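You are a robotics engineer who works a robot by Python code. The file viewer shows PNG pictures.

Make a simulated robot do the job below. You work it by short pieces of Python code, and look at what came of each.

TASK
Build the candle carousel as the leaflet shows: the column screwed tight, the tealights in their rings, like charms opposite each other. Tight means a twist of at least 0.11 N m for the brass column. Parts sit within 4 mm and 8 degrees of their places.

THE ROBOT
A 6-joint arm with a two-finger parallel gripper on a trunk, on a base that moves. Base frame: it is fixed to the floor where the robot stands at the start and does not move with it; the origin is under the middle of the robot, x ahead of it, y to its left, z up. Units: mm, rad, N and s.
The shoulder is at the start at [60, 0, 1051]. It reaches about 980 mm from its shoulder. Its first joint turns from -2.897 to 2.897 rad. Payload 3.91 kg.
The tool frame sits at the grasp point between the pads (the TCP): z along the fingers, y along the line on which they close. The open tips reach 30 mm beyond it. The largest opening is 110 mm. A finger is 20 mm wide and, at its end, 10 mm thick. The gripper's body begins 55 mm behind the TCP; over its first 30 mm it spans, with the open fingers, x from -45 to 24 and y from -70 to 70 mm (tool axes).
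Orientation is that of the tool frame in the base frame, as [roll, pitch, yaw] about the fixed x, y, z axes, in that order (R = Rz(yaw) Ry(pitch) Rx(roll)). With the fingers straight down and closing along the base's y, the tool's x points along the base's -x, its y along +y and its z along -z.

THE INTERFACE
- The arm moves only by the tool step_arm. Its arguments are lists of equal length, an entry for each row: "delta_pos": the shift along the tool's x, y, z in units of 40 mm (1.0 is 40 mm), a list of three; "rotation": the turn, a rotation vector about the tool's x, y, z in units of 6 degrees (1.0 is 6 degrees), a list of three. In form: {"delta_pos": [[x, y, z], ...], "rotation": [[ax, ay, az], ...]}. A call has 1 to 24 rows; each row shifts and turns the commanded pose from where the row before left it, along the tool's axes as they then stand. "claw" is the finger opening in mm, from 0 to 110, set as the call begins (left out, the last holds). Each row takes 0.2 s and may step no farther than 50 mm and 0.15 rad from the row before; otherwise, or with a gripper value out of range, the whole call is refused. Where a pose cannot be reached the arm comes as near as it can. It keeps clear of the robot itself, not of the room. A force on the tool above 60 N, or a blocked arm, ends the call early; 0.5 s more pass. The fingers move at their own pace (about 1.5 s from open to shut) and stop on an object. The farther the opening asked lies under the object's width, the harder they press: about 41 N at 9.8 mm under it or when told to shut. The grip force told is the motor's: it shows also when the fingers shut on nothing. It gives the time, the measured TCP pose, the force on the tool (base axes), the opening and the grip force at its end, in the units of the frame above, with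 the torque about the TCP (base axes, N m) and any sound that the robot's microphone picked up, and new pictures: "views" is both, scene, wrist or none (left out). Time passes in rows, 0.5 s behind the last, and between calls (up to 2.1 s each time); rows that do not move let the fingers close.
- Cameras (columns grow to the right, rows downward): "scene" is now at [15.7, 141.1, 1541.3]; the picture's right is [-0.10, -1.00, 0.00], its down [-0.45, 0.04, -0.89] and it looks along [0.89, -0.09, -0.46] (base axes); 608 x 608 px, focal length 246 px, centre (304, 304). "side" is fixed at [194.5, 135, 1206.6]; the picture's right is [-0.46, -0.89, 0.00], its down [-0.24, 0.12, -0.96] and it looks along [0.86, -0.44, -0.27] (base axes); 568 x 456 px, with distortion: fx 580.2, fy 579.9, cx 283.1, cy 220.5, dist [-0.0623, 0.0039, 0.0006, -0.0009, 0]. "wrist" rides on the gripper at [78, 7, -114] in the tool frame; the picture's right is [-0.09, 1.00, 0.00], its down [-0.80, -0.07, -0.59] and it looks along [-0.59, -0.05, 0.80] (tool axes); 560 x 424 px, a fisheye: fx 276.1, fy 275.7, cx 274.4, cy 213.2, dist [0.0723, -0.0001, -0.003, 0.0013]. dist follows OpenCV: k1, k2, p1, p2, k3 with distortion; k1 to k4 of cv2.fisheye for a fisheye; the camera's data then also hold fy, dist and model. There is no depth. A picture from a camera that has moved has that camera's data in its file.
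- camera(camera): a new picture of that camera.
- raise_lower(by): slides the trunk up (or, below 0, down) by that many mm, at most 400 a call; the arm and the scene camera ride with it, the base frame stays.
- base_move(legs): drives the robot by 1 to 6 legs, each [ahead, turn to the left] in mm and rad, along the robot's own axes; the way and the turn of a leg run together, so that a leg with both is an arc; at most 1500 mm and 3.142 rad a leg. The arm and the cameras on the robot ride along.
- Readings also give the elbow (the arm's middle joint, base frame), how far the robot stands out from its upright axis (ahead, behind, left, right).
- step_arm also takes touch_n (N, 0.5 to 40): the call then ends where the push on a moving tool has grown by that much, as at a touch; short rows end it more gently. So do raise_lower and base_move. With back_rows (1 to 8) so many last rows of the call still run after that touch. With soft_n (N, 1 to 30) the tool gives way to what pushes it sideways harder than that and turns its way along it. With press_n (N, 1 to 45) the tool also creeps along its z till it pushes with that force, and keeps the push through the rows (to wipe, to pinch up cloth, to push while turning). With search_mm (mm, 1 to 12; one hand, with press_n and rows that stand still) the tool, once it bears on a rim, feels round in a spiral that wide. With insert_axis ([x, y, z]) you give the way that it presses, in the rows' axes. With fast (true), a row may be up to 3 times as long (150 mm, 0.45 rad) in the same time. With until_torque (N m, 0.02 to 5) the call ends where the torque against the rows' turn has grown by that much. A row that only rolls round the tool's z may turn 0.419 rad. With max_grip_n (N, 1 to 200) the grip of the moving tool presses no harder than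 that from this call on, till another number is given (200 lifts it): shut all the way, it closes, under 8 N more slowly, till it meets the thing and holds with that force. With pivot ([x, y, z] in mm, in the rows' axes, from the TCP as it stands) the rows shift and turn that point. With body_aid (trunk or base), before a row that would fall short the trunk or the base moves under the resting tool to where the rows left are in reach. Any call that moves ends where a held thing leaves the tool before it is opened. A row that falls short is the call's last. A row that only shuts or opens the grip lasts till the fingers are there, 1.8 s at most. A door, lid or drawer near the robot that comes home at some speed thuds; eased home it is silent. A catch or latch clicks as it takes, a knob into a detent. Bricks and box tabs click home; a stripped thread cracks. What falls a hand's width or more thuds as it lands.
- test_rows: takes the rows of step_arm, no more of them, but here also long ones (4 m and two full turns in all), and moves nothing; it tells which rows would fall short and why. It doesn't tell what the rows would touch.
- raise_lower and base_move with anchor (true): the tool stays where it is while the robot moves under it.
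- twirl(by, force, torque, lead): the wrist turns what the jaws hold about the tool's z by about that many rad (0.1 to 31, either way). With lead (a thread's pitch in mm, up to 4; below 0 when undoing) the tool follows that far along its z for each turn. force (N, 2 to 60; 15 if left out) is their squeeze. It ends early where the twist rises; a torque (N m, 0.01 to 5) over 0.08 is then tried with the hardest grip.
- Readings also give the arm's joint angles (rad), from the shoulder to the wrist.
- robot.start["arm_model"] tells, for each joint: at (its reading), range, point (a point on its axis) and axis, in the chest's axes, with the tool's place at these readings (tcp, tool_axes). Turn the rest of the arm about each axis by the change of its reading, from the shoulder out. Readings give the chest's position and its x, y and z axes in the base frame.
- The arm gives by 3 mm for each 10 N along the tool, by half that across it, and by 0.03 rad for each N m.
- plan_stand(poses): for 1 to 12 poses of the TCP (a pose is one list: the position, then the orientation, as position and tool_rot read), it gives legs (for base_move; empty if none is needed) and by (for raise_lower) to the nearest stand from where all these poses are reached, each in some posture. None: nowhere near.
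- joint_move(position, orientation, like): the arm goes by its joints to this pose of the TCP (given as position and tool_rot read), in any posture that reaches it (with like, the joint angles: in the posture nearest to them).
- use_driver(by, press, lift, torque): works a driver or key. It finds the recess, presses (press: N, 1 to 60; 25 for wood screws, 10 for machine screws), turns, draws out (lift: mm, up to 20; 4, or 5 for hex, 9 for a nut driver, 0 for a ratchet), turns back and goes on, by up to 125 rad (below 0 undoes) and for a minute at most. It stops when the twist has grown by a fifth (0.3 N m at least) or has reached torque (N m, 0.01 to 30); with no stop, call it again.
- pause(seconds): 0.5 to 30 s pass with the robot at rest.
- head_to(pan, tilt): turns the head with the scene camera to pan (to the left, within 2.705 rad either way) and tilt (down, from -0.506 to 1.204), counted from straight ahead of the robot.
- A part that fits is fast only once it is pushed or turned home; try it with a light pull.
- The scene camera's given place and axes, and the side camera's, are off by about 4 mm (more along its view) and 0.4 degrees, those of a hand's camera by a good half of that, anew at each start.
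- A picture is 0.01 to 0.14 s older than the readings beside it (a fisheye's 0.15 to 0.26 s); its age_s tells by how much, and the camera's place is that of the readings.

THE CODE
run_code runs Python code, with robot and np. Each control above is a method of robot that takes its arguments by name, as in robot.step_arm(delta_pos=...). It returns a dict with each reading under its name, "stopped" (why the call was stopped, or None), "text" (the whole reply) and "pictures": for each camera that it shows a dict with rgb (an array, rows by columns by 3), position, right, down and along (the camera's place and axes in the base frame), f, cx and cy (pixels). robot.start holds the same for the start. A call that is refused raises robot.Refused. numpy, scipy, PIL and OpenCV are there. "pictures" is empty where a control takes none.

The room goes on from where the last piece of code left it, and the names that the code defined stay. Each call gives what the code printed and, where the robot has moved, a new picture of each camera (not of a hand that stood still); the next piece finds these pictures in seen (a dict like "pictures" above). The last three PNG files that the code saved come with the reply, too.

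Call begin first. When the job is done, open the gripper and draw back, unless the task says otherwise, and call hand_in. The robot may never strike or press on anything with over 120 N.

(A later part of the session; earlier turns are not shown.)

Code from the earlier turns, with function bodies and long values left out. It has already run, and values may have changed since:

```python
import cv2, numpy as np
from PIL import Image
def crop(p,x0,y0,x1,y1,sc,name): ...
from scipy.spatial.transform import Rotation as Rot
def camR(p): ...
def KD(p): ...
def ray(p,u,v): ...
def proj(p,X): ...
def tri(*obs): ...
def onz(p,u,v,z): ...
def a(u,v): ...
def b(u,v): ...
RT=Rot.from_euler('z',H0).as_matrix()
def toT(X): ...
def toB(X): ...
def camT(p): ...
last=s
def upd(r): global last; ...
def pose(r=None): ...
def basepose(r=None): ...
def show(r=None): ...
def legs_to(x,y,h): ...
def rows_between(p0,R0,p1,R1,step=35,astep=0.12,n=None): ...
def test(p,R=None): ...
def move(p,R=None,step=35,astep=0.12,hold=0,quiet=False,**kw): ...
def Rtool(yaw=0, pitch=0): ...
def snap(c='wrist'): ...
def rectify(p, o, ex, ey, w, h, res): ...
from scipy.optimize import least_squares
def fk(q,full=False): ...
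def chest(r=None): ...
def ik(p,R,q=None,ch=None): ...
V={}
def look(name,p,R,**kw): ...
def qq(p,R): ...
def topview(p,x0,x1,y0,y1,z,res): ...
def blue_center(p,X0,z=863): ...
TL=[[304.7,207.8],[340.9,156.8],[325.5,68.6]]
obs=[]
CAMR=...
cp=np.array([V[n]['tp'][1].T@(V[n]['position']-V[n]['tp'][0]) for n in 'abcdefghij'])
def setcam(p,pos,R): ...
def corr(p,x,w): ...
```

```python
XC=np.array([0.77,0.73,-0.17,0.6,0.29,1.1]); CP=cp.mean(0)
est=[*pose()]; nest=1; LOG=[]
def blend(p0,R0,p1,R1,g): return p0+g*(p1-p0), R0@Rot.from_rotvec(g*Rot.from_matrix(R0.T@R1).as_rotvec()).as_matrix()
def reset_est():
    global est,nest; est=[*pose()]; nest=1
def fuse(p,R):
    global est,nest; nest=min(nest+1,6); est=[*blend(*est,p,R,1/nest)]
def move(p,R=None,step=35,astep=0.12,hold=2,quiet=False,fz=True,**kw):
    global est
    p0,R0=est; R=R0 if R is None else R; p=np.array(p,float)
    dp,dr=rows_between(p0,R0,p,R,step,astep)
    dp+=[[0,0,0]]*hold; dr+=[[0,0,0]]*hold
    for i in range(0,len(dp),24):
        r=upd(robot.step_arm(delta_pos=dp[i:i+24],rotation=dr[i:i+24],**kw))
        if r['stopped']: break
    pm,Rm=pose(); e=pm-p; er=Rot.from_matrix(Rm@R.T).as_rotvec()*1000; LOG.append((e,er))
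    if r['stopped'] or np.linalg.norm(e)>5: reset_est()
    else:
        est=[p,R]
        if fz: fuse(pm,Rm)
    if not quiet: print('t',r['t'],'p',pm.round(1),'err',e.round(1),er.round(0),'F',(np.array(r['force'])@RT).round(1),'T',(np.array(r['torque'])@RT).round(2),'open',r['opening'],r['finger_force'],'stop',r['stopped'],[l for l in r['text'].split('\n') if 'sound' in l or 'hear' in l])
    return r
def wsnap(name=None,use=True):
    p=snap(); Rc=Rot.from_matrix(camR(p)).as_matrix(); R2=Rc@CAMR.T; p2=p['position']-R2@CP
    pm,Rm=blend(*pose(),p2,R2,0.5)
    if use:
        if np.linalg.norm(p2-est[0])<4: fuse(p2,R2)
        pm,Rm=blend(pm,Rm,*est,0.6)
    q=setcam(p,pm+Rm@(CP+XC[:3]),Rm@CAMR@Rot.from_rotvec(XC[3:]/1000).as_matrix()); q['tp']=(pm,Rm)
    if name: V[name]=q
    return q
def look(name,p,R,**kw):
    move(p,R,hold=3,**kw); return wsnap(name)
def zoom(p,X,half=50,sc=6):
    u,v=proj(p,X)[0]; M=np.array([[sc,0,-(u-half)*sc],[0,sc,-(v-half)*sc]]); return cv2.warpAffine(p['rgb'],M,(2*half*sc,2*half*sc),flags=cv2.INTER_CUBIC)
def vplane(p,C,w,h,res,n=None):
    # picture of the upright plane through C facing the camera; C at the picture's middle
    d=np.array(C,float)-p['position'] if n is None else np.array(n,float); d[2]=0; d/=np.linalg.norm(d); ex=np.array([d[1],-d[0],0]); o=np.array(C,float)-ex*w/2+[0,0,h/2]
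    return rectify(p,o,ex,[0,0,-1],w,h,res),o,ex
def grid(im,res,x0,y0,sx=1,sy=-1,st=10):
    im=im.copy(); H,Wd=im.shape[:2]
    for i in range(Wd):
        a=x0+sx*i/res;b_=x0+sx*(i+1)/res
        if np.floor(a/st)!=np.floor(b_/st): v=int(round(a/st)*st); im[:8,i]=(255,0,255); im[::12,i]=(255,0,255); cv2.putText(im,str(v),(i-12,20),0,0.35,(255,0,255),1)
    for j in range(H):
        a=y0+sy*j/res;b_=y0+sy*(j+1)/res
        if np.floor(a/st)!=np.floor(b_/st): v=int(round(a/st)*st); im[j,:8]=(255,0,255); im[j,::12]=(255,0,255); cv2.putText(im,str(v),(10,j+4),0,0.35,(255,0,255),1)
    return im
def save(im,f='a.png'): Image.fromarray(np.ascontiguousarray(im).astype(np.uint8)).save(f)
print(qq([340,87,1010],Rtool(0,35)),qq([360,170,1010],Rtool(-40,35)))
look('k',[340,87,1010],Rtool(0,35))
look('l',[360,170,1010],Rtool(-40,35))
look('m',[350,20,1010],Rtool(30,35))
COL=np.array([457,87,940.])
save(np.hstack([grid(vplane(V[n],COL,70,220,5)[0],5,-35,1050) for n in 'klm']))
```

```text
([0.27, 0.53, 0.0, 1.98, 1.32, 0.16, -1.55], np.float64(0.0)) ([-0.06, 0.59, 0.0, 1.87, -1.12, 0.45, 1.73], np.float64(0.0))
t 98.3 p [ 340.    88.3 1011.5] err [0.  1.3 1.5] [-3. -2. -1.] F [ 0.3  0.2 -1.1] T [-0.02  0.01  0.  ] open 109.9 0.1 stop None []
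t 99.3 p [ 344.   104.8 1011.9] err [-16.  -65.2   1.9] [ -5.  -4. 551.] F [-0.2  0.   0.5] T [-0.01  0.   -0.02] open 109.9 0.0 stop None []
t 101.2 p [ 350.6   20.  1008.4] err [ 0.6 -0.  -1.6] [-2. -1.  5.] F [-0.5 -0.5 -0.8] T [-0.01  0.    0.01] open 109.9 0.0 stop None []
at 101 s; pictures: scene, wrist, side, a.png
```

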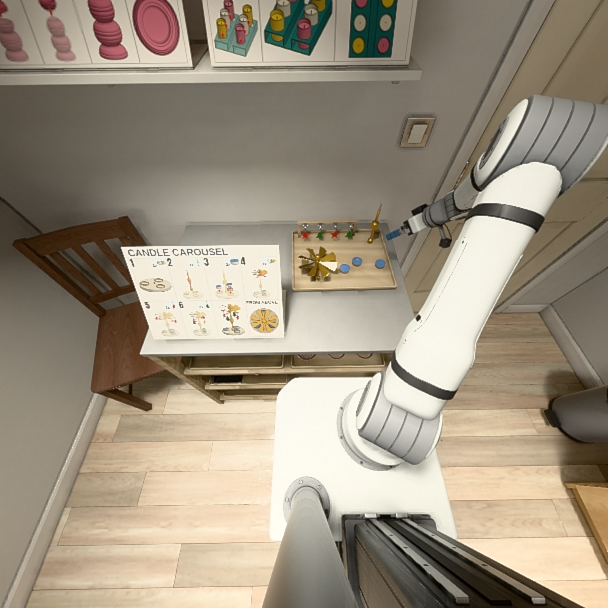

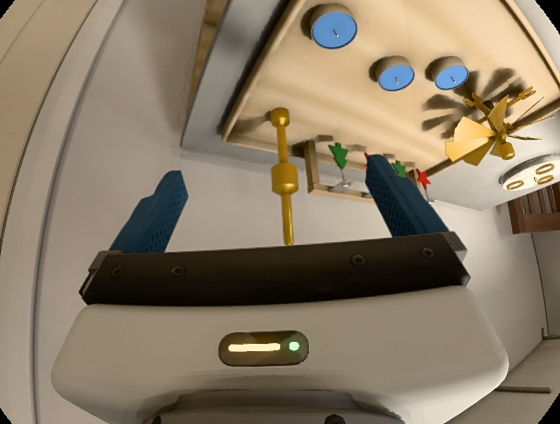

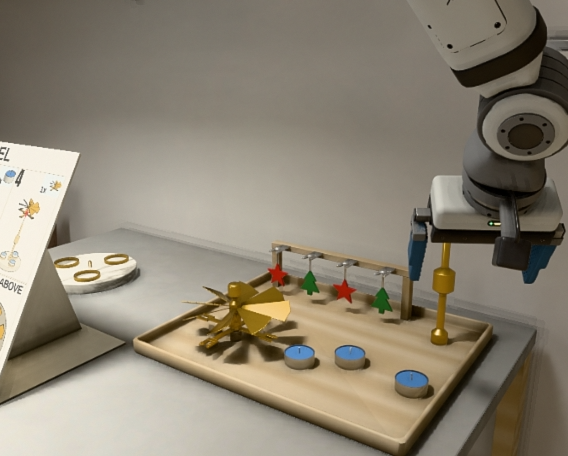

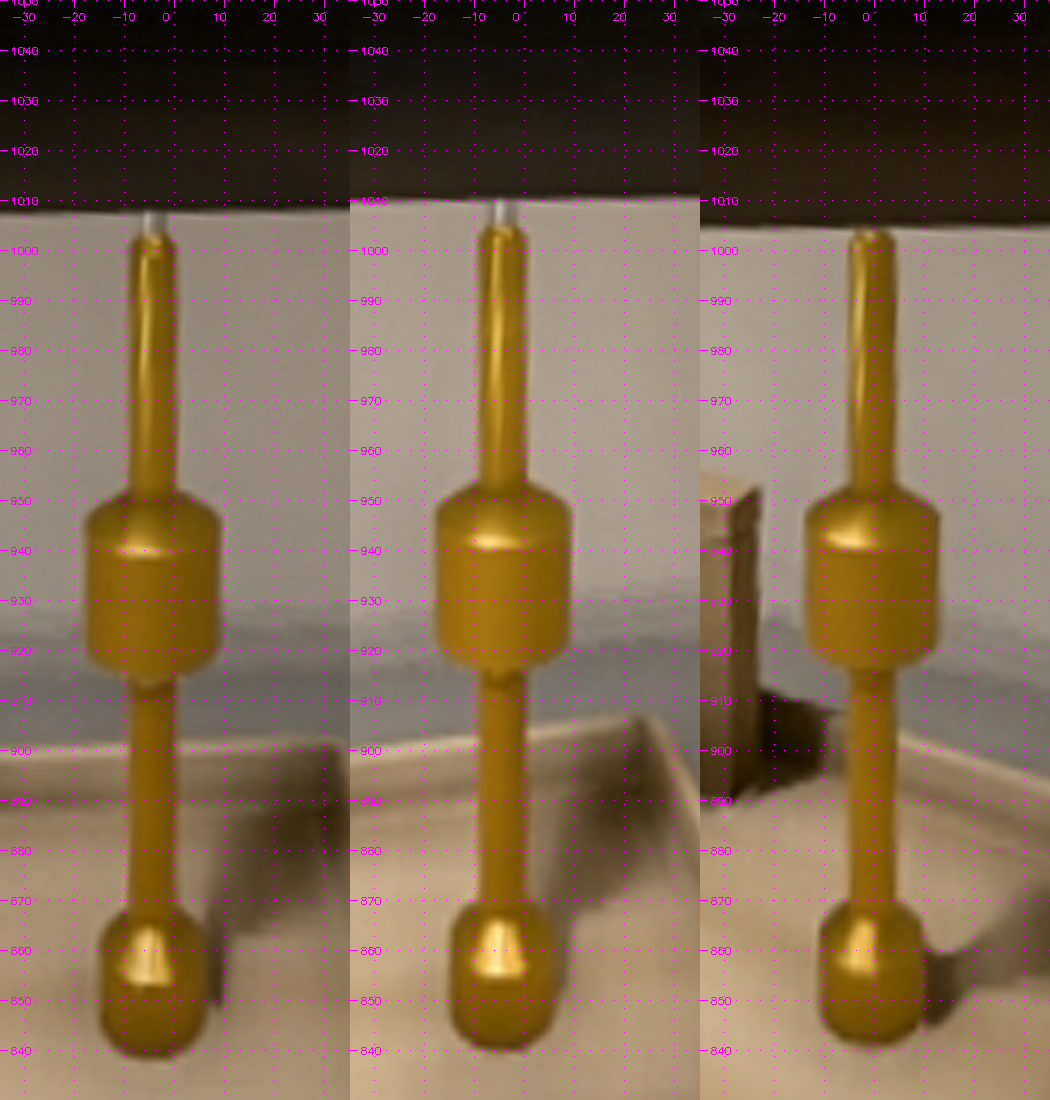

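```python
_move=move
def move(p,R=None,step=35,astep=0.12,check=True,**kw):
    p0,R0=est; R=R0 if R is None else R
    if check:
        dp,dr=rows_between(p0,R0,p,R,step,astep)
        if len(dp)>24: dp,dr=rows_between(p0,R0,p,R,n=24)
        t=robot.test_rows(delta_pos=dp,rotation=dr)['text']
        if 'every row' not in t: raise RuntimeError(t)
    return _move(p,R,step,astep,**kw)
def gold(im):
    im=im.astype(float); return (im[...,0]-im[...,2])/(im[...,0]+im[...,2]+20)
def edges(p,C,w,hz,fn=gold,res=8):
    im,o,ex=vplane(p,C,w,hz,res); g=fn(im).mean(0); n=len(g); c=np.median(g[int(n*.42):int(n*.58)])
    out=[]
    for side in(-1,1):
        bg=np.median(g[:int(n*.1)] if side<0 else g[int(n*.9):]); th=(c+bg)/2
        idx=np.arange(n) if side<0 else np.arange(n)[::-1]
        k=[i for i in idx if (g[i]-th)*np.sign(c-bg)>0]; out.append(k[0])
    m=(out[0]+out[1])/2/res-w/2
    return m,(out[1]-out[0])/res,ex
def axis_fit(names,C,w,hz,fn=gold):
    A=[];B=[]
    for n in names:
        m,wd,ex=edges(V[n],C,w,hz,fn); A.append(ex[:2]);B.append(m); print(n,round(m,2),round(wd,1),end='; ')
    d=np.linalg.lstsq(np.array(A),np.array(B),rcond=None)[0]; print('res',np.array(A)@d-B); return np.array(C[:2])+d
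for n in 'abcdefghij':
    tp=V[n]['tp']; V[n]=corr(V[n],XC,0.5)
print(axis_fit('klmefi',[460,91,932],50,6))
print(axis_fit('klm',[460,91,985],30,10))
print(axis_fit('klm',[460,91,885],30,10))
move([300,150,1030],Rtool(0,15))
look('n',[370,300,960],Rtool(0,20))
print(last['joint angles'])
save(zoom(V['n'],[470,300,890],120,5))
```

```text
k -0.56 25.9; l -0.06 25.9; m 1.5 25.2; e -0.5 26.2; f -5.69 38.6; i -1.19 27.9; res [-0.64 -1.16 -2.41 -0.69  4.59  0.15]
[460.25  92.2 ]
k -0.44 8.6; l -0.25 8.8; m 1.5 8.8; res [ 0.34 -0.28 -0.08]
[462.92  91.04]
k -0.38 8.5; l -0.12 8.5; m 1.31 8.4; res [ 0.34 -0.27 -0.08]
[462.46  90.99]
t 103.1 p [ 298.5  150.8 1031. ] err [-1.5  0.8  1. ] [ 5. -0. -2.] F [-0.1  0.5 -0.1] T [-0.04 -0.01  0.02] open 109.9 0.1 stop None []
t 105.0 p [369.9 300.2 960.5] err [-0.1  0.2  0.5] [-1.  1. -1.] F [-0.1 -0.4  0.8] T [-0.02 -0.04  0.  ] open 109.9 0.1 stop None []
[-0.157, 0.693, 0.0, 1.752, -0.154, 0.358, 0.286]
at 105 s; pictures: scene, wrist, side, a.png
```

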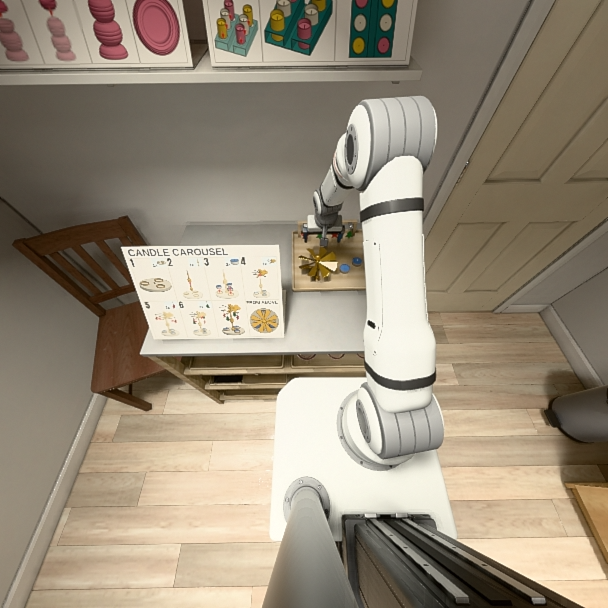

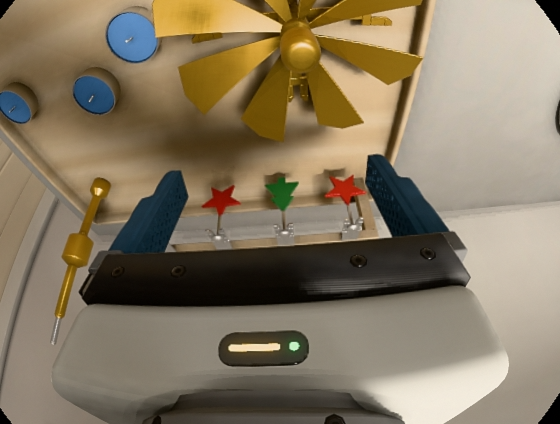

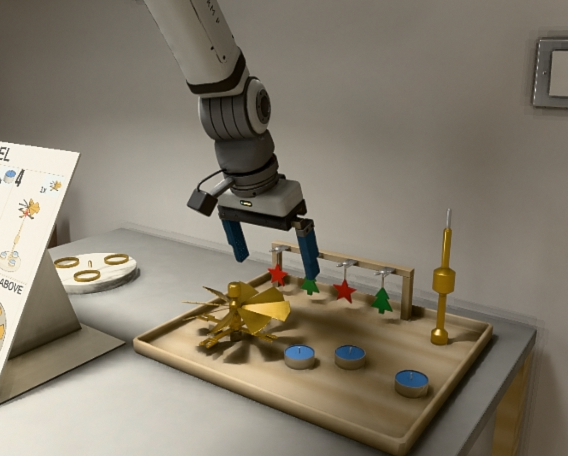

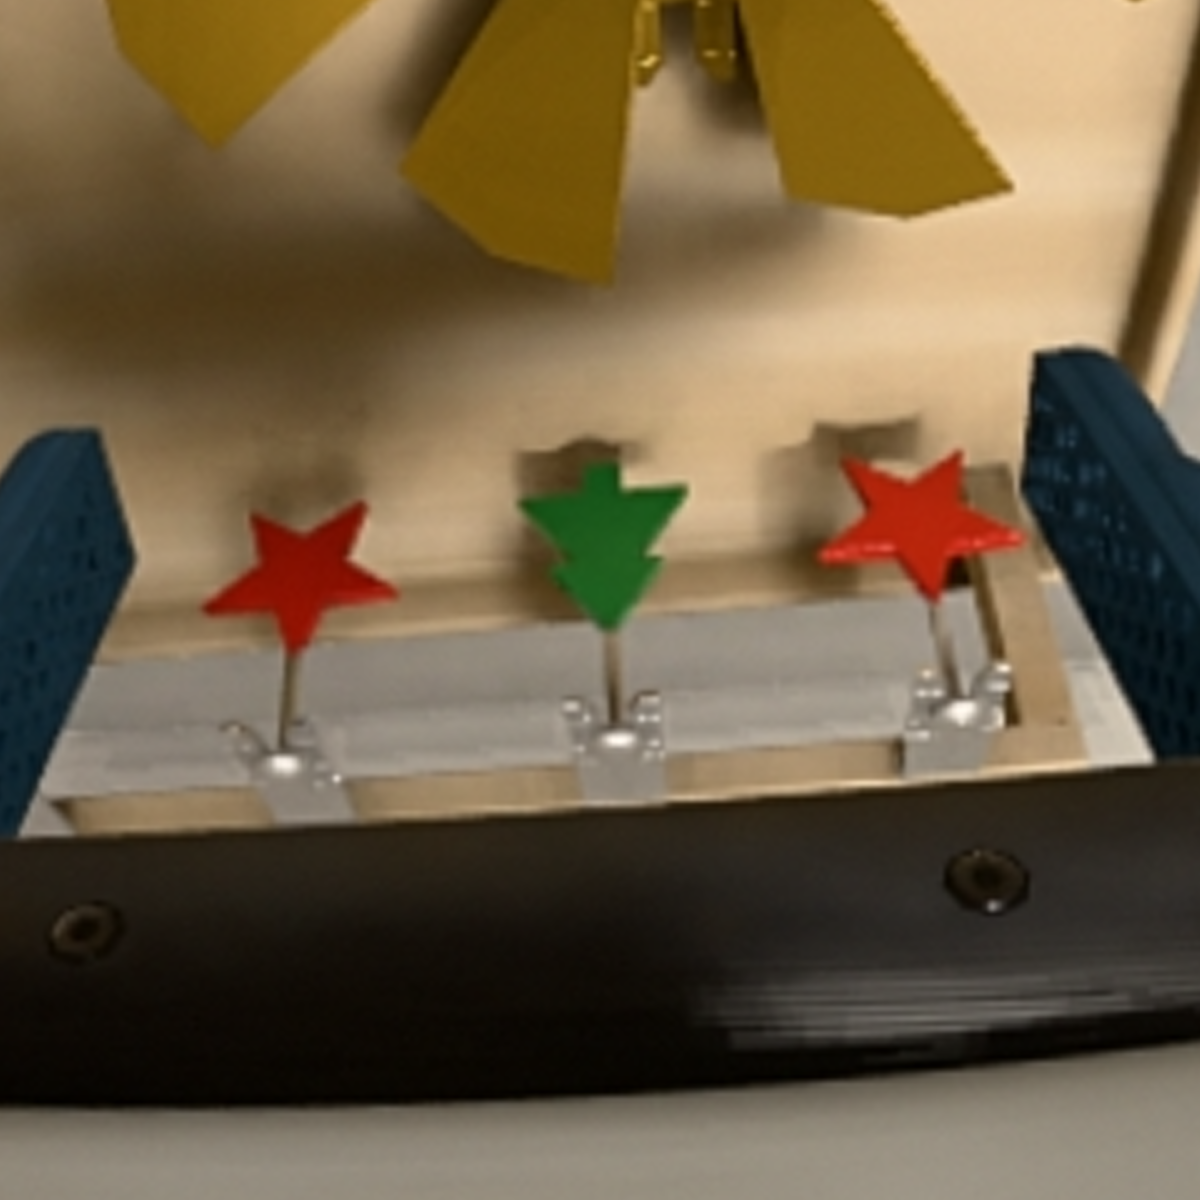

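```python
print(axis_fit('kmein',[462,91,932],40,6))
print(axis_fit('kmn',[462,91,985],24,10))
print(axis_fit('kmefin',[462,91,890],20,8))
save(np.hstack([grid(vplane(V[n],[462,91,940],50,220,5)[0],5,-25,1050) for n in 'nefi']))
for z in (985,1080,1100): print(qq([462,91,z],Rtool(0,0)))
print(chest())
```

```text
k -0.5 26.0; m 0.38 25.8; e -0.5 27.0; i 0.19 28.6; n -0.69 26.1; res [ 0.28 -0.39  0.29 -0.58  0.29]
[462.34  91.22]
k -0.38 8.5; m 1.38 6.8; n -0.5 9.0; res [ 0.62 -0.45 -0.33]
[463.39  90.73]
k -0.44 8.6; m 0.44 8.6; e -0.44 8.4; f -0.44 8.4; i 0.38 8.8; n -0.94 8.9; res [ 0.18 -0.49  0.19  0.28 -0.79  0.52]
[462.34  91.25]
([0.17, 1.03, 0.0, 0.94, 0.0, 1.17, -0.18], np.float64(0.0))
([0.17, 0.96, 0.0, 0.83, 0.0, 1.35, -0.18], np.float64(0.0))
([0.17, 0.95, 0.0, 0.79, 0.0, 1.4, -0.18], np.float64(0.0))
(array([-304.51,  218.69, 1128.7 ]), array([[ 1.  ,  0.01,  0.  ],
       [-0.01,  1.  ,  0.  ],
       [-0.  , -0.  ,  1.  ]]))
at 105 s; pictures: a.png
```

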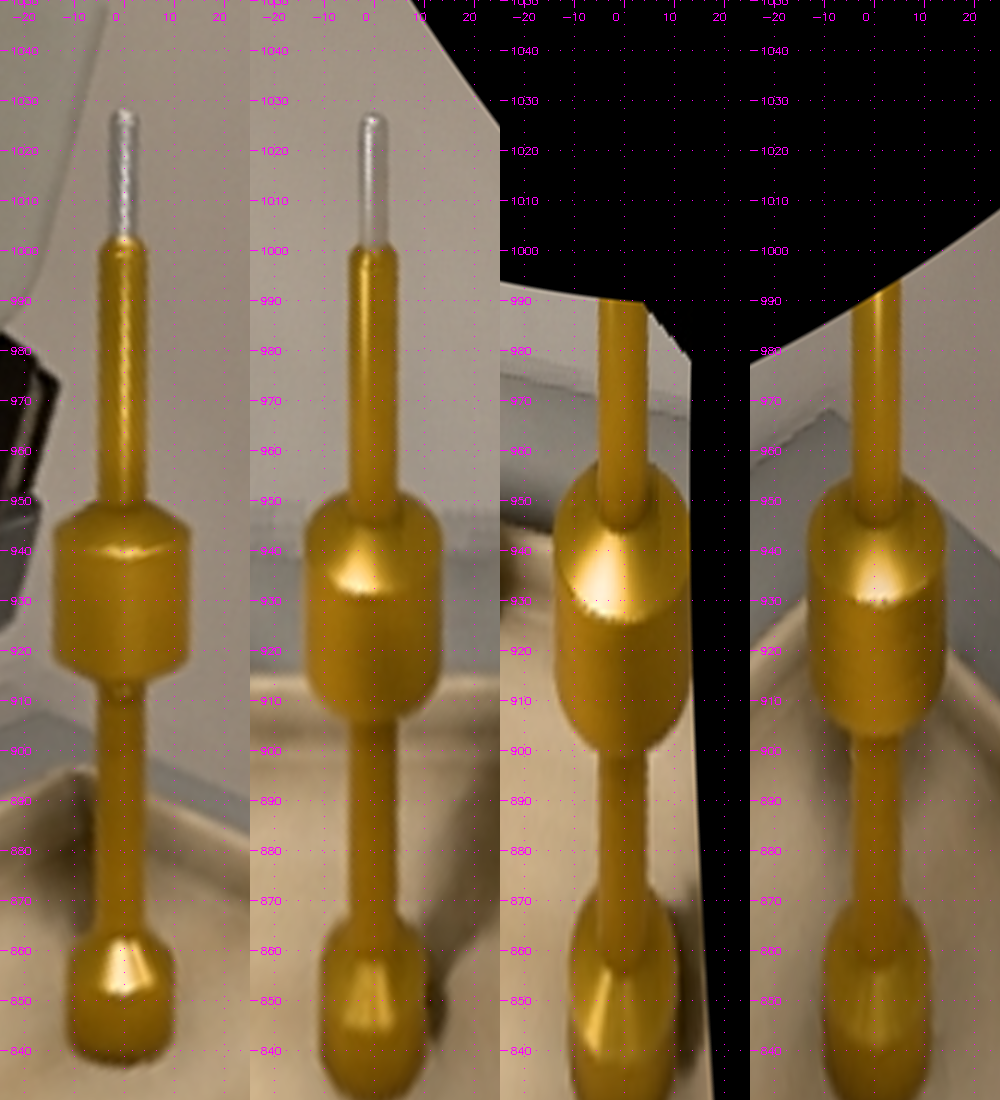

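```python
move([340,380,1030],Rtool(20,10))
look('o',[350,500,1020],Rtool(80,10))
print(last['joint angles'],toT(last['elbow']))
look('p',[330,560,1020],Rtool(50,0))
print(last['joint angles'],toT(last['elbow']))
save(np.hstack([grid(topview(V[n],260,480,550,790,855,4),4,790,480,-1,-1,20) for n in 'op']))
```

```text
t 106.5 p [ 340.3  381.3 1029.9] err [ 0.3  1.3 -0.1] [2. 2. 3.] F [0.2 0.2 0.7] T [ 0.02 -0.02  0.01] open 109.9 0.1 stop None []
t 109.1 p [ 350.7  499.6 1021. ] err [ 0.7 -0.4  1. ] [ 0.  4. -1.] F [-0.1  0.  -0.4] T [-0.03 -0.04 -0.05] open 109.9 0.0 stop None []
[-0.405, 0.773, 0.0, 1.365, 0.183, 0.922, -1.101] [  36.43  334.73 1388.  ]
t 110.8 p [ 330.7  558.6 1020.2] err [ 0.7 -1.4  0.2] [-5. -0. -1.] F [ 0.3 -0.  -0.2] T [-0.01 -0.02  0.04] open 109.9 0.0 stop None []
[-0.545, 0.846, 0.0, 1.215, -0.002, 1.084, -0.333] [  36.91  384.68 1364.9 ]
at 111 s; pictures: scene, wrist, side, a.png
```

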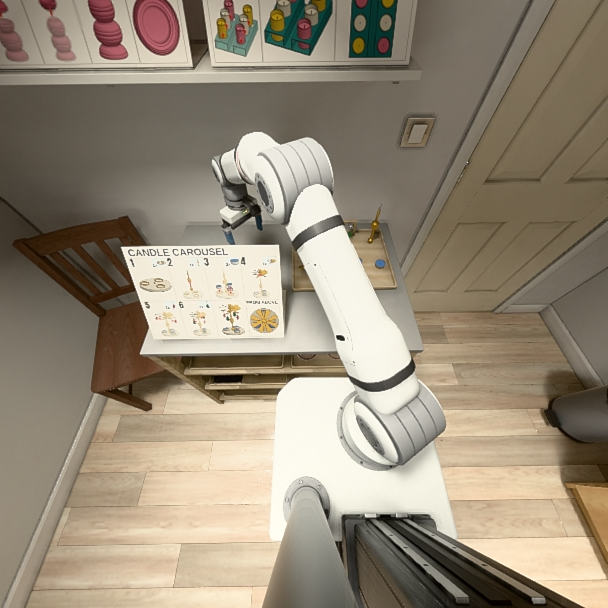

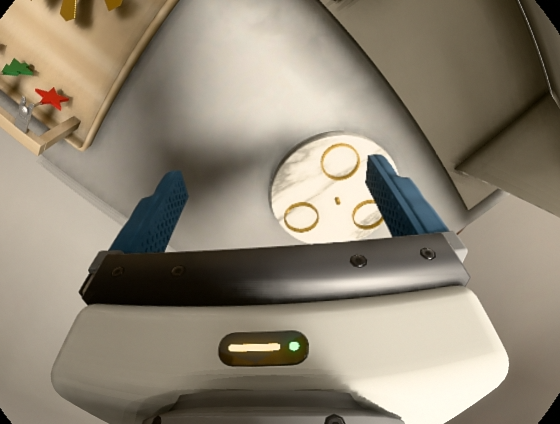

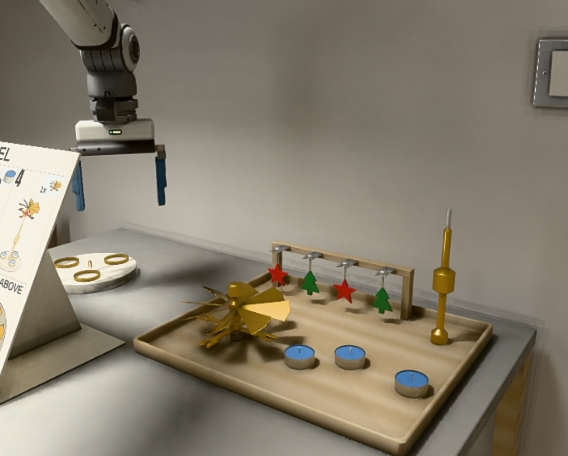

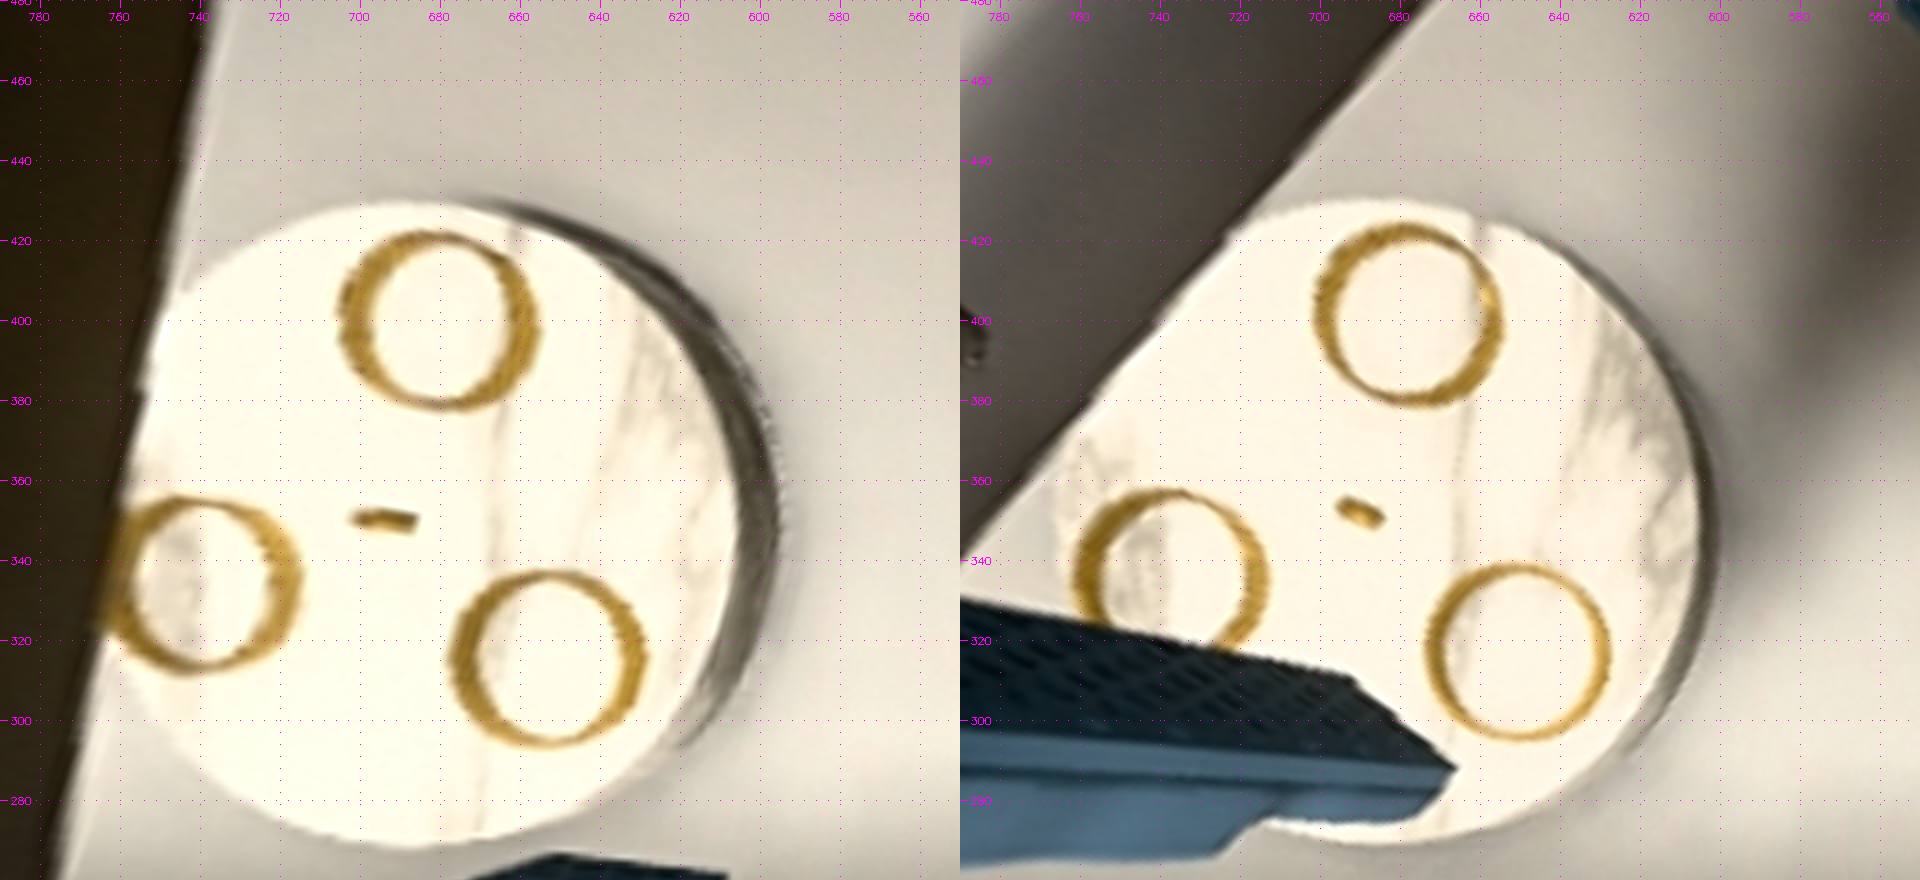

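```python
move([340,380,1080],Rtool(10,0))
move([400,150,1085],Rtool(0,0),claw=45)
move([462.4,91.2,1075],Rtool(0,0))
look('q',[462.4,91.2,1030],Rtool(0,0),step=15)
print(est[0])
print(axis_fit('q',[462.4,91.2,932],40,6),axis_fit('q',[462.4,91.2,885],20,6))
save(zoom(V['q'],[462,91,960],100,5))
```

```text
t 112.6 p [ 338.3  378.4 1079.4] err [-1.7 -1.6 -0.6] [ 5. -7.  2.] F [-0.3  0.4 -0.1] T [-0.02 -0.01  0.02] open 109.9 0.1 stop None []
t 114.5 p [ 402.2  149.3 1085. ] err [ 2.2 -0.7  0. ] [ 1.  1. -1.] F [ 0.2  0.4 -0.3] T [ 0.01 -0.   -0.02] open 44.7 0.0 stop None []
t 115.6 p [ 462.9   92.9 1075.4] err [0.5 1.7 0.4] [-2.  0. -1.] F [ 0.4  0.1 -0.3] T [-0.02  0.04  0.  ] open 44.7 0.0 stop None []
t 117.0 p [ 462.3   91.9 1029.1] err [-0.1  0.7 -0.9] [-2.  0. -1.] F [0.4 0.1 0.1] T [-0.03  0.    0.03] open 44.7 0.0 stop None []
[ 462.47   91.2  1029.84]
q -7.0 15.2; res [-0.]
q -0.12 13.8; res [-0.]
[463.03  98.17] [462.41  91.32]
at 117 s; pictures: scene, wrist, side, a.png
```

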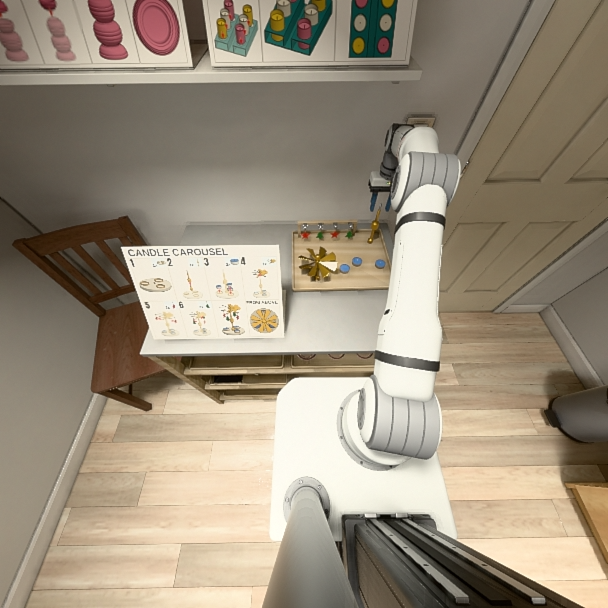

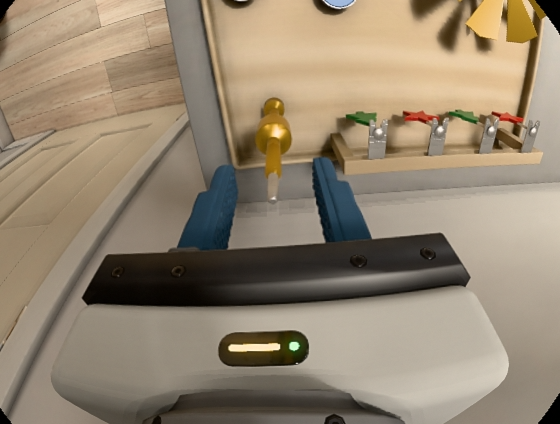

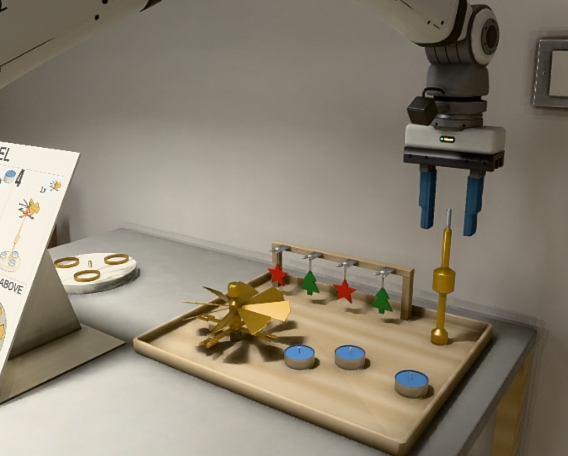

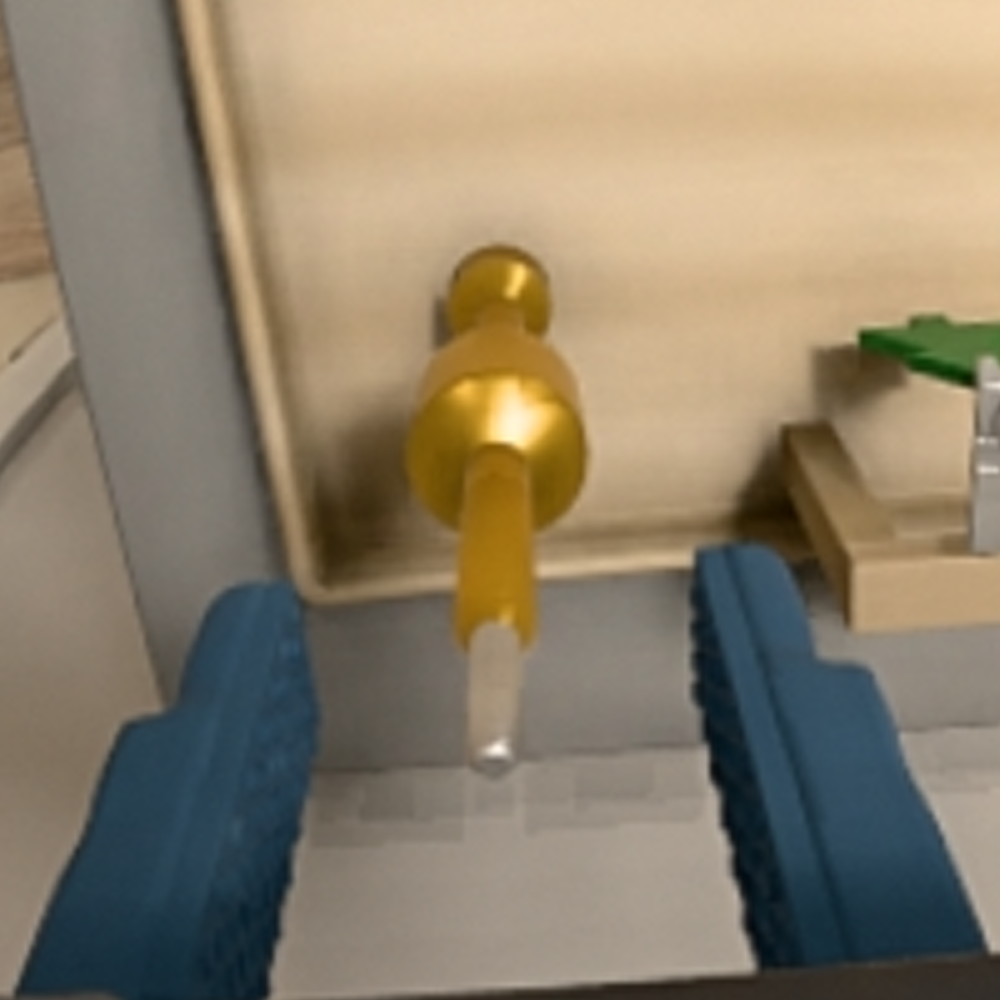

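```python
def overlay(p,X,lines,half=60,sc=8,col=(0,255,0)):
    im=zoom(p,X,half,sc).copy(); u,v=proj(p,X)[0]
    for L in lines:
        L=np.array(L,float)
        if len(L)>1: L=np.concatenate([np.linspace(L[i],L[i+1],6) for i in range(len(L)-1)])
        uv=(proj(p,L)-[u-half,v-half])*sc
        if len(L)==1: cv2.circle(im,tuple(int(round(t)) for t in uv[0]),3,col,1)
        else: cv2.polylines(im,[np.round(uv*16).astype(np.int32)],False,col,1,cv2.LINE_AA,4)
    return im
def fingers(p,op):
    tp,R=p['tp']; L=[]
    for sg in(-1,1):
        L.append([tp+R@np.array(a,float) for a in([10,sg*op/2,-30],[10,sg*op/2,30],[-10,sg*op/2,30],[-10,sg*op/2,-30])])
        L.append([tp+R@np.array(a,float) for a in([10,sg*op/2,30],[10,sg*(op/2+10),30],[10,sg*(op/2+10),0])])
    return L
def circ(C,r,n=24): t=np.linspace(0,2*np.pi,n); return np.array(C,float)+np.c_[r*np.cos(t),r*np.sin(t),0*t]
C=np.array([462.4,91.2,0])
save(overlay(V['q'],C+[0,0,1000],fingers(V['q'],44.7)+[[C+[0,0,843],C+[0,0,1027]],circ(C+[0,0,942],13.2),circ(C+[0,0,1001],4.5),circ(C+[0,0,843],10.5)],75,8))
```

```text
at 117 s; pictures: a.png
```

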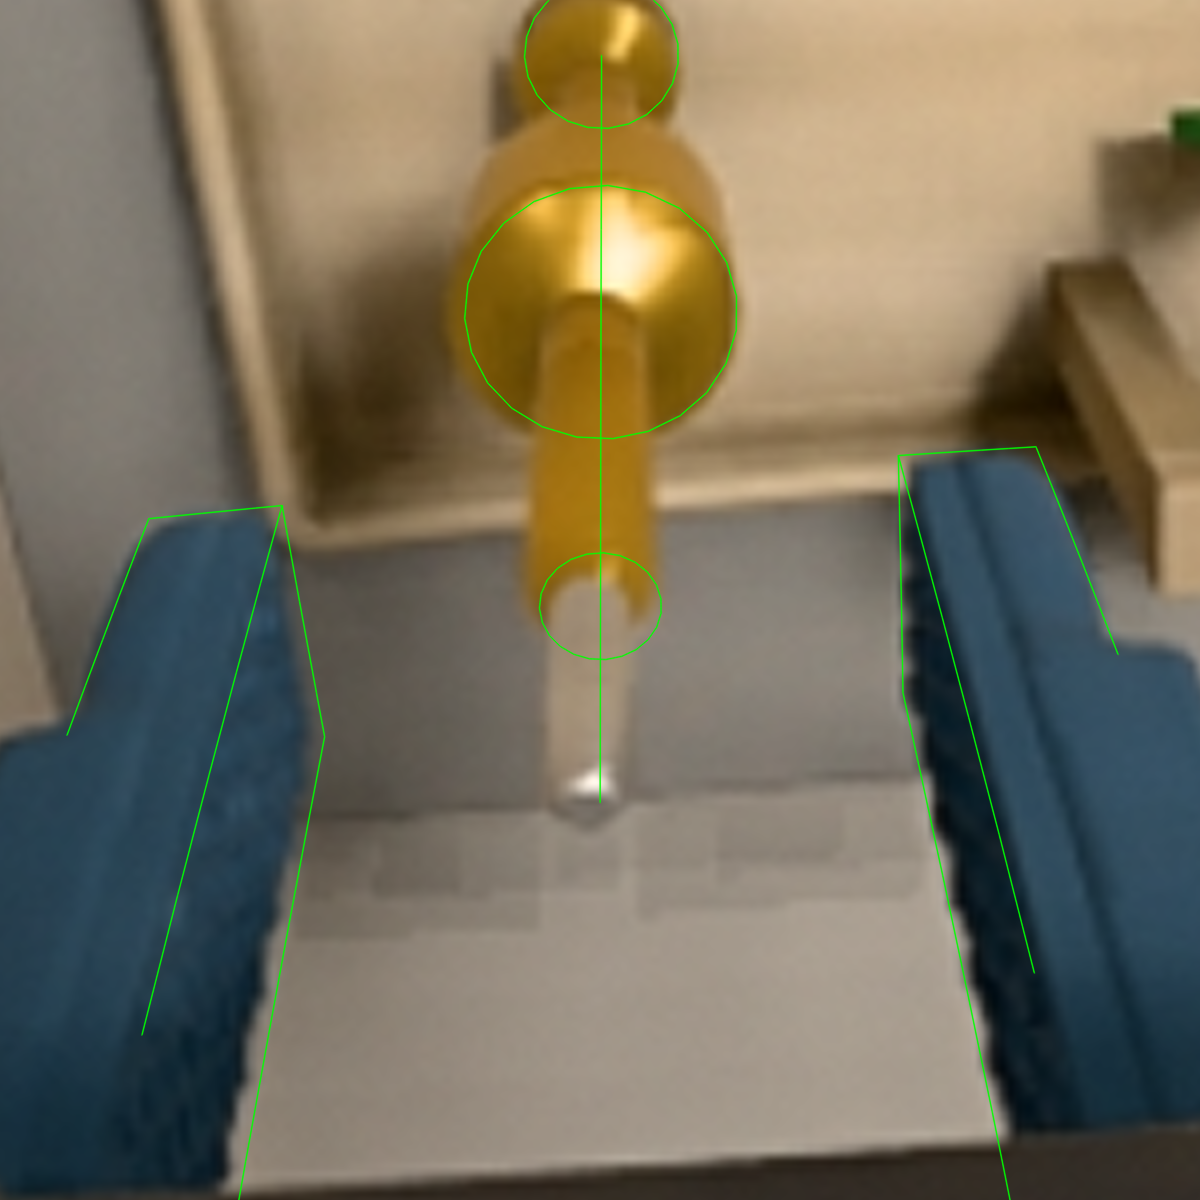

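```python
def grip(op,n=6,**kw):
    r=upd(robot.step_arm(delta_pos=[[0,0,0]]*n,rotation=[[0,0,0]]*n,claw=op,**kw))
    print('grip',r['opening'],r['finger_force'],'F',(np.array(r['force'])@RT).round(1),'T',(np.array(r['torque'])@RT).round(2),r['stopped'],pose()[0].round(1)); return r
move([462.4,90.7,984],Rtool(0,0),step=10,touch_n=5)
grip(18,3)
grip(0,6,max_grip_n=15)
grip(0,3,max_grip_n=200)
wsnap('r')
move([462.4,90.7,1010],Rtool(0,0),step=6)
wsnap('s')
save(np.hstack([overlay(V[n],V[n]['tp'][0]+[0,0,-60],[[V[n]['tp'][0]+V[n]['tp'][1][:,2]*t for t in(-43,141)],circ(V[n]['tp'][0]+V[n]['tp'][1][:,2]*141,10.5)],60,7) for n in 'rs']))
```

```text
t 119.5 p [461.5  92.4 984. ] err [-0.9  1.7  0. ] [-2.  0. -1.] F [ 0.   0.8 -0.2] T [-0.03  0.01 -0.01] open 44.7 0.1 stop None []
grip 18.0 0.0 F [0.4 0.5 0.3] T [-0.01  0.02 -0.02] None [461.9  92.4 983.6]
grip 9.2 24.2 F [-0.7  0.6  0.7] T [ 0.01  0.06 -0.02] None [461.4  92.4 983.7]
grip 9.3 41.5 F [-0.2  0.7  1.7] T [0.03 0.03 0.03] None [461.5  92.4 983.7]
t 124.8 p [ 463.    90.5 1010.7] err [ 0.6 -0.2  0.7] [-2.  1. -1.] F [-0.4 -0.1 -0.7] T [-0.02 -0.02  0.  ] open 9.3 41.1 stop None []
at 125 s; pictures: scene, wrist, side, a.png
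```

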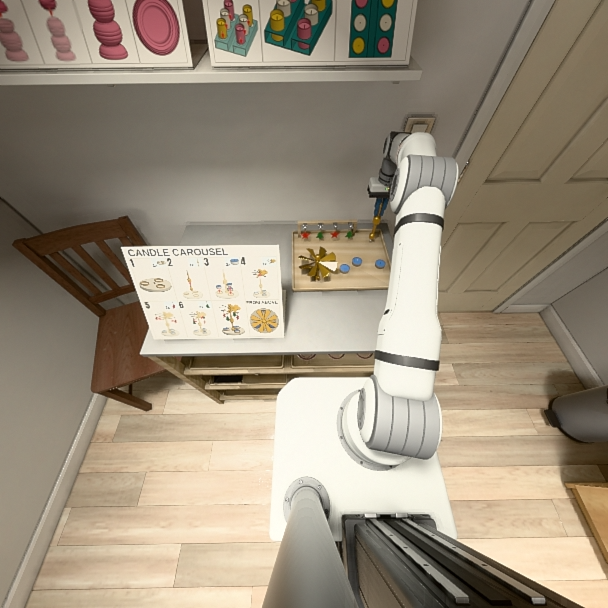

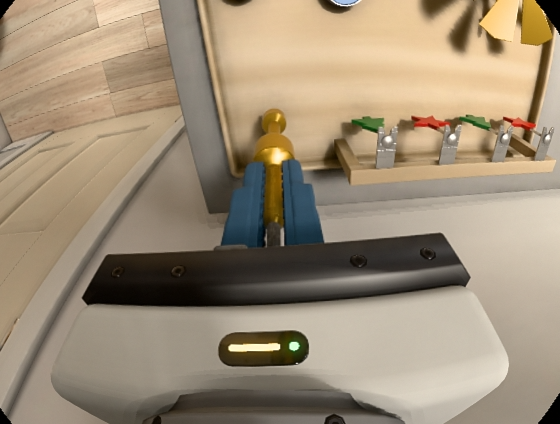

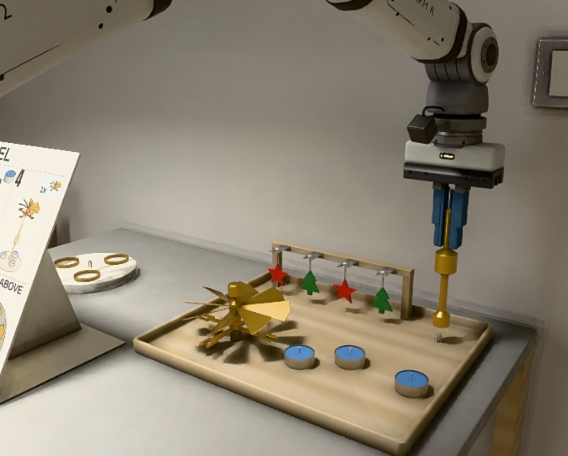

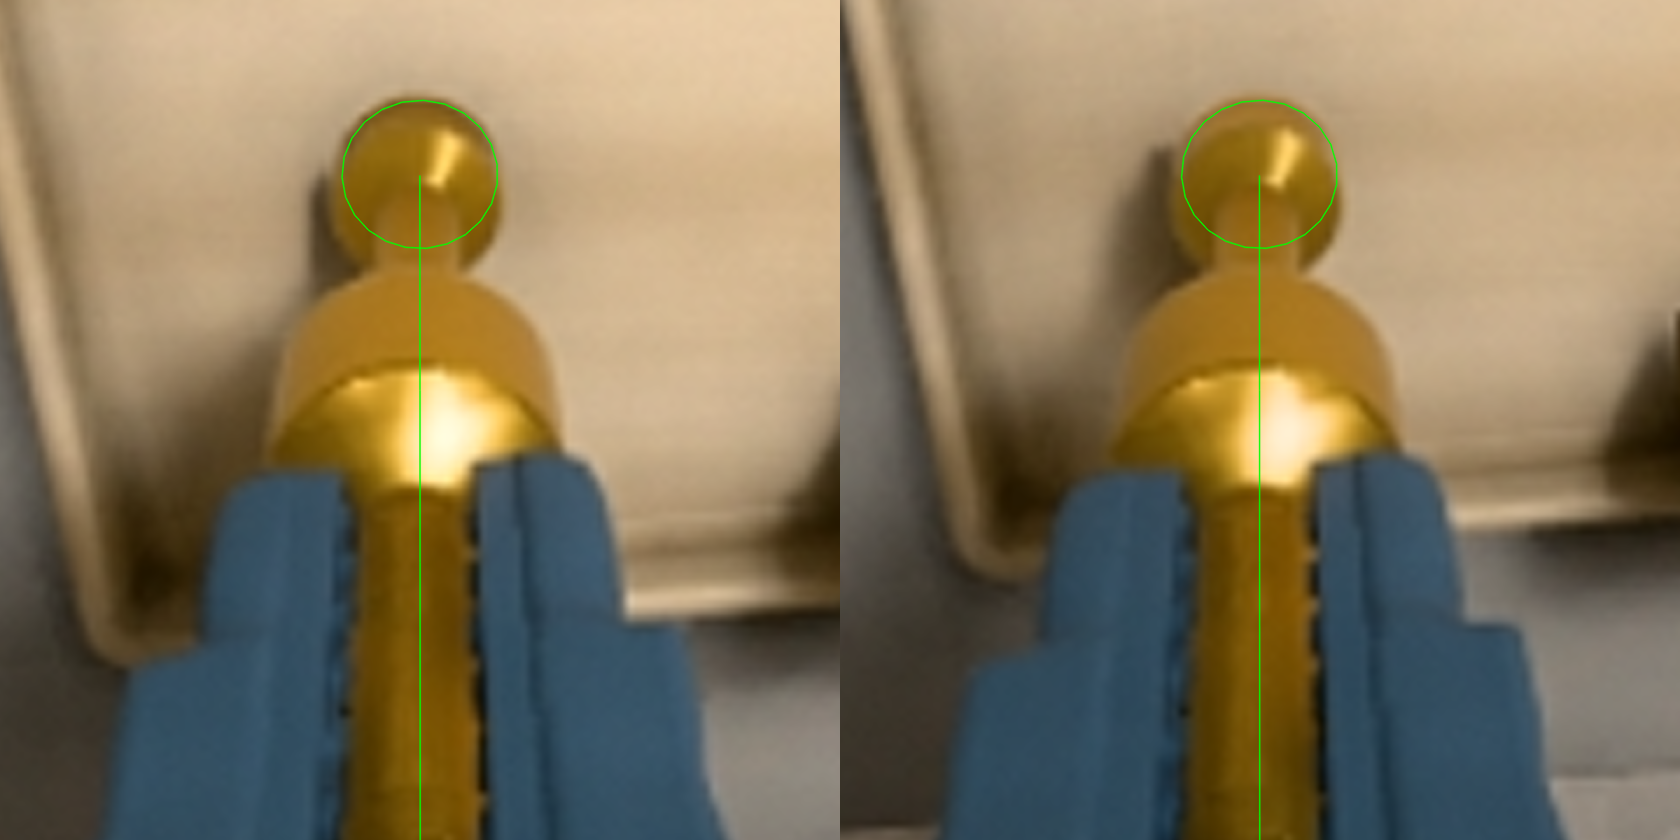

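```python
move([440,90,1080],Rtool(0,0),step=20)
move([110,70,1150],Rtool(0,0),step=30)
upd(robot.raise_lower(by=50)); reset_est()
r=upd(robot.base_move(legs=[[-250,0],[0,np.pi/2],[230,0],[0,-np.pi/2]])); bp,bh=basepose(); print(bp,bh,r['stopped'])
r=upd(robot.base_move(legs=[[0,-bh],[-345-bp[0],0]])); bp,bh=basepose(); print(bp,bh,r['stopped'])
r=upd(robot.base_move(legs=[[-305-bp[0],0]])); bp,bh=basepose(); print(bp,bh,r['stopped'])
reset_est(); show()
```

```text
t 126.4 p [ 440.2   89.7 1079.4] err [ 0.2 -0.3 -0.6] [-2.  1. -1.] F [ 0.4  0.  -1.3] T [-0.01 -0.02  0.  ] open 9.3 40.7 stop None []
t 129.6 p [ 110.8   68.8 1148.9] err [ 0.8 -1.2 -1.1] [ 6. -3.  0.] F [-0.6  0.1 -0.7] T [-0.01 -0.02  0.  ] open 9.3 41.0 stop None []
[-548.27  463.6 ] -0.009951912739583513 None
[-338.27  459.02] -0.0019519127395835056 None
[-309.04  465.21] 0.0030480872604163878 None
t 146.8 p [ 106.3   316.24 1198.3 ] x [-1.0, -0.007, -0.002] z [0.002, 0.005, -1.0] F [-0.76  0.05 -1.7 ] T [-0.018, 0.009, -0.05] open 9.3 41.8 stop None
at 147 s; pictures: scene, wrist, side
```

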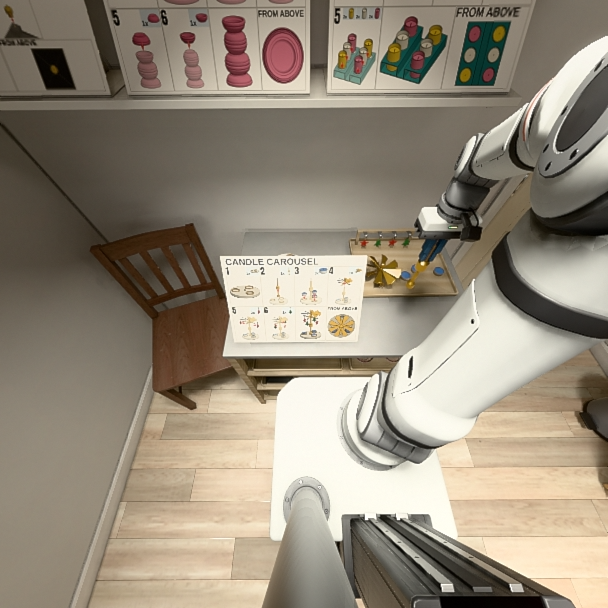

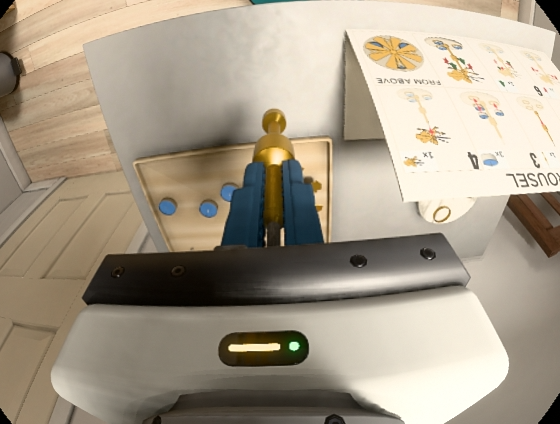

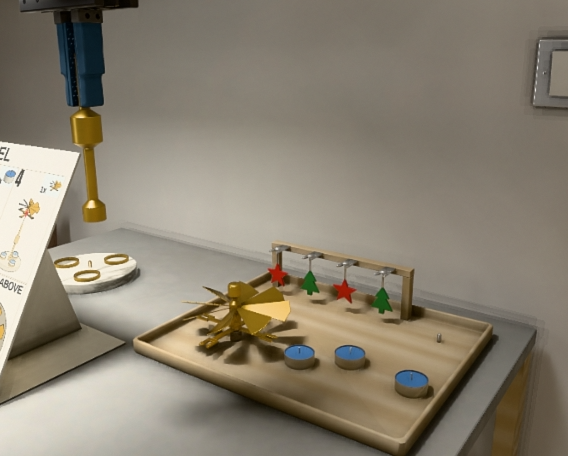

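```python
move([280,316,1120],Rtool(0,0),step=30)
move([335,450,1070],Rtool(30,0),step=30)
look('t',[345,640,1045],Rtool(0,0),step=25); print(last['joint angles'])
look('u',[351,686,1045],Rtool(90,0),step=25); print(last['joint angles'])
look('v',[351,700,1045],Rtool(-70,0),step=25); print(last['joint angles'])
save(np.hstack([grid(topview(V[n],270,440,605,775,855,4),4,775,440,-1,-1,20) for n in 'tuv']))
```

```text
t 149.2 p [ 281.2  315.  1120.5] err [ 1.2 -1.   0.5] [-6. -0.  0.] F [ 0.7  0.8 -2.2] T [-0.04 -0.01  0.01] open 9.3 40.9 stop None []
t 150.9 p [ 335.   449.6 1070.1] err [-0.  -0.4  0.1] [ 8. -1.  4.] F [-0.4 -0.4 -0.8] T [-0.   -0.08  0.01] open 9.3 41.4 stop None []
t 153.1 p [ 344.4  640.8 1045.3] err [-0.6  0.8  0.3] [-1.  3.  5.] F [-0.1  0.2 -1. ] T [ 0.    0.03 -0.03] open 9.3 40.9 stop None []
[-0.291, 0.756, 0.0, 1.457, 0.0, 0.93, 0.288]
t 156.6 p [ 350.7  686.3 1045.6] err [-0.3  0.3  0.6] [-1.  3. -6.] F [ 0.2 -0.2 -1.1] T [ 0.    0.   -0.02] open 9.3 40.9 stop None []
[-0.358, 0.801, 0.0, 1.368, 0.0, 0.972, -1.204]
t 162.6 p [ 352.4  699.2 1045.5] err [ 1.4 -0.8  0.5] [ 1. -1. -2.] F [ 0.5 -0.1 -0.9] T [ 0.02 -0.02  0.01] open 9.3 40.5 stop None []
[-0.377, 0.813, 0.0, 1.347, 0.002, 0.979, 1.6]
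at 163 s; pictures: scene, wrist, side
```

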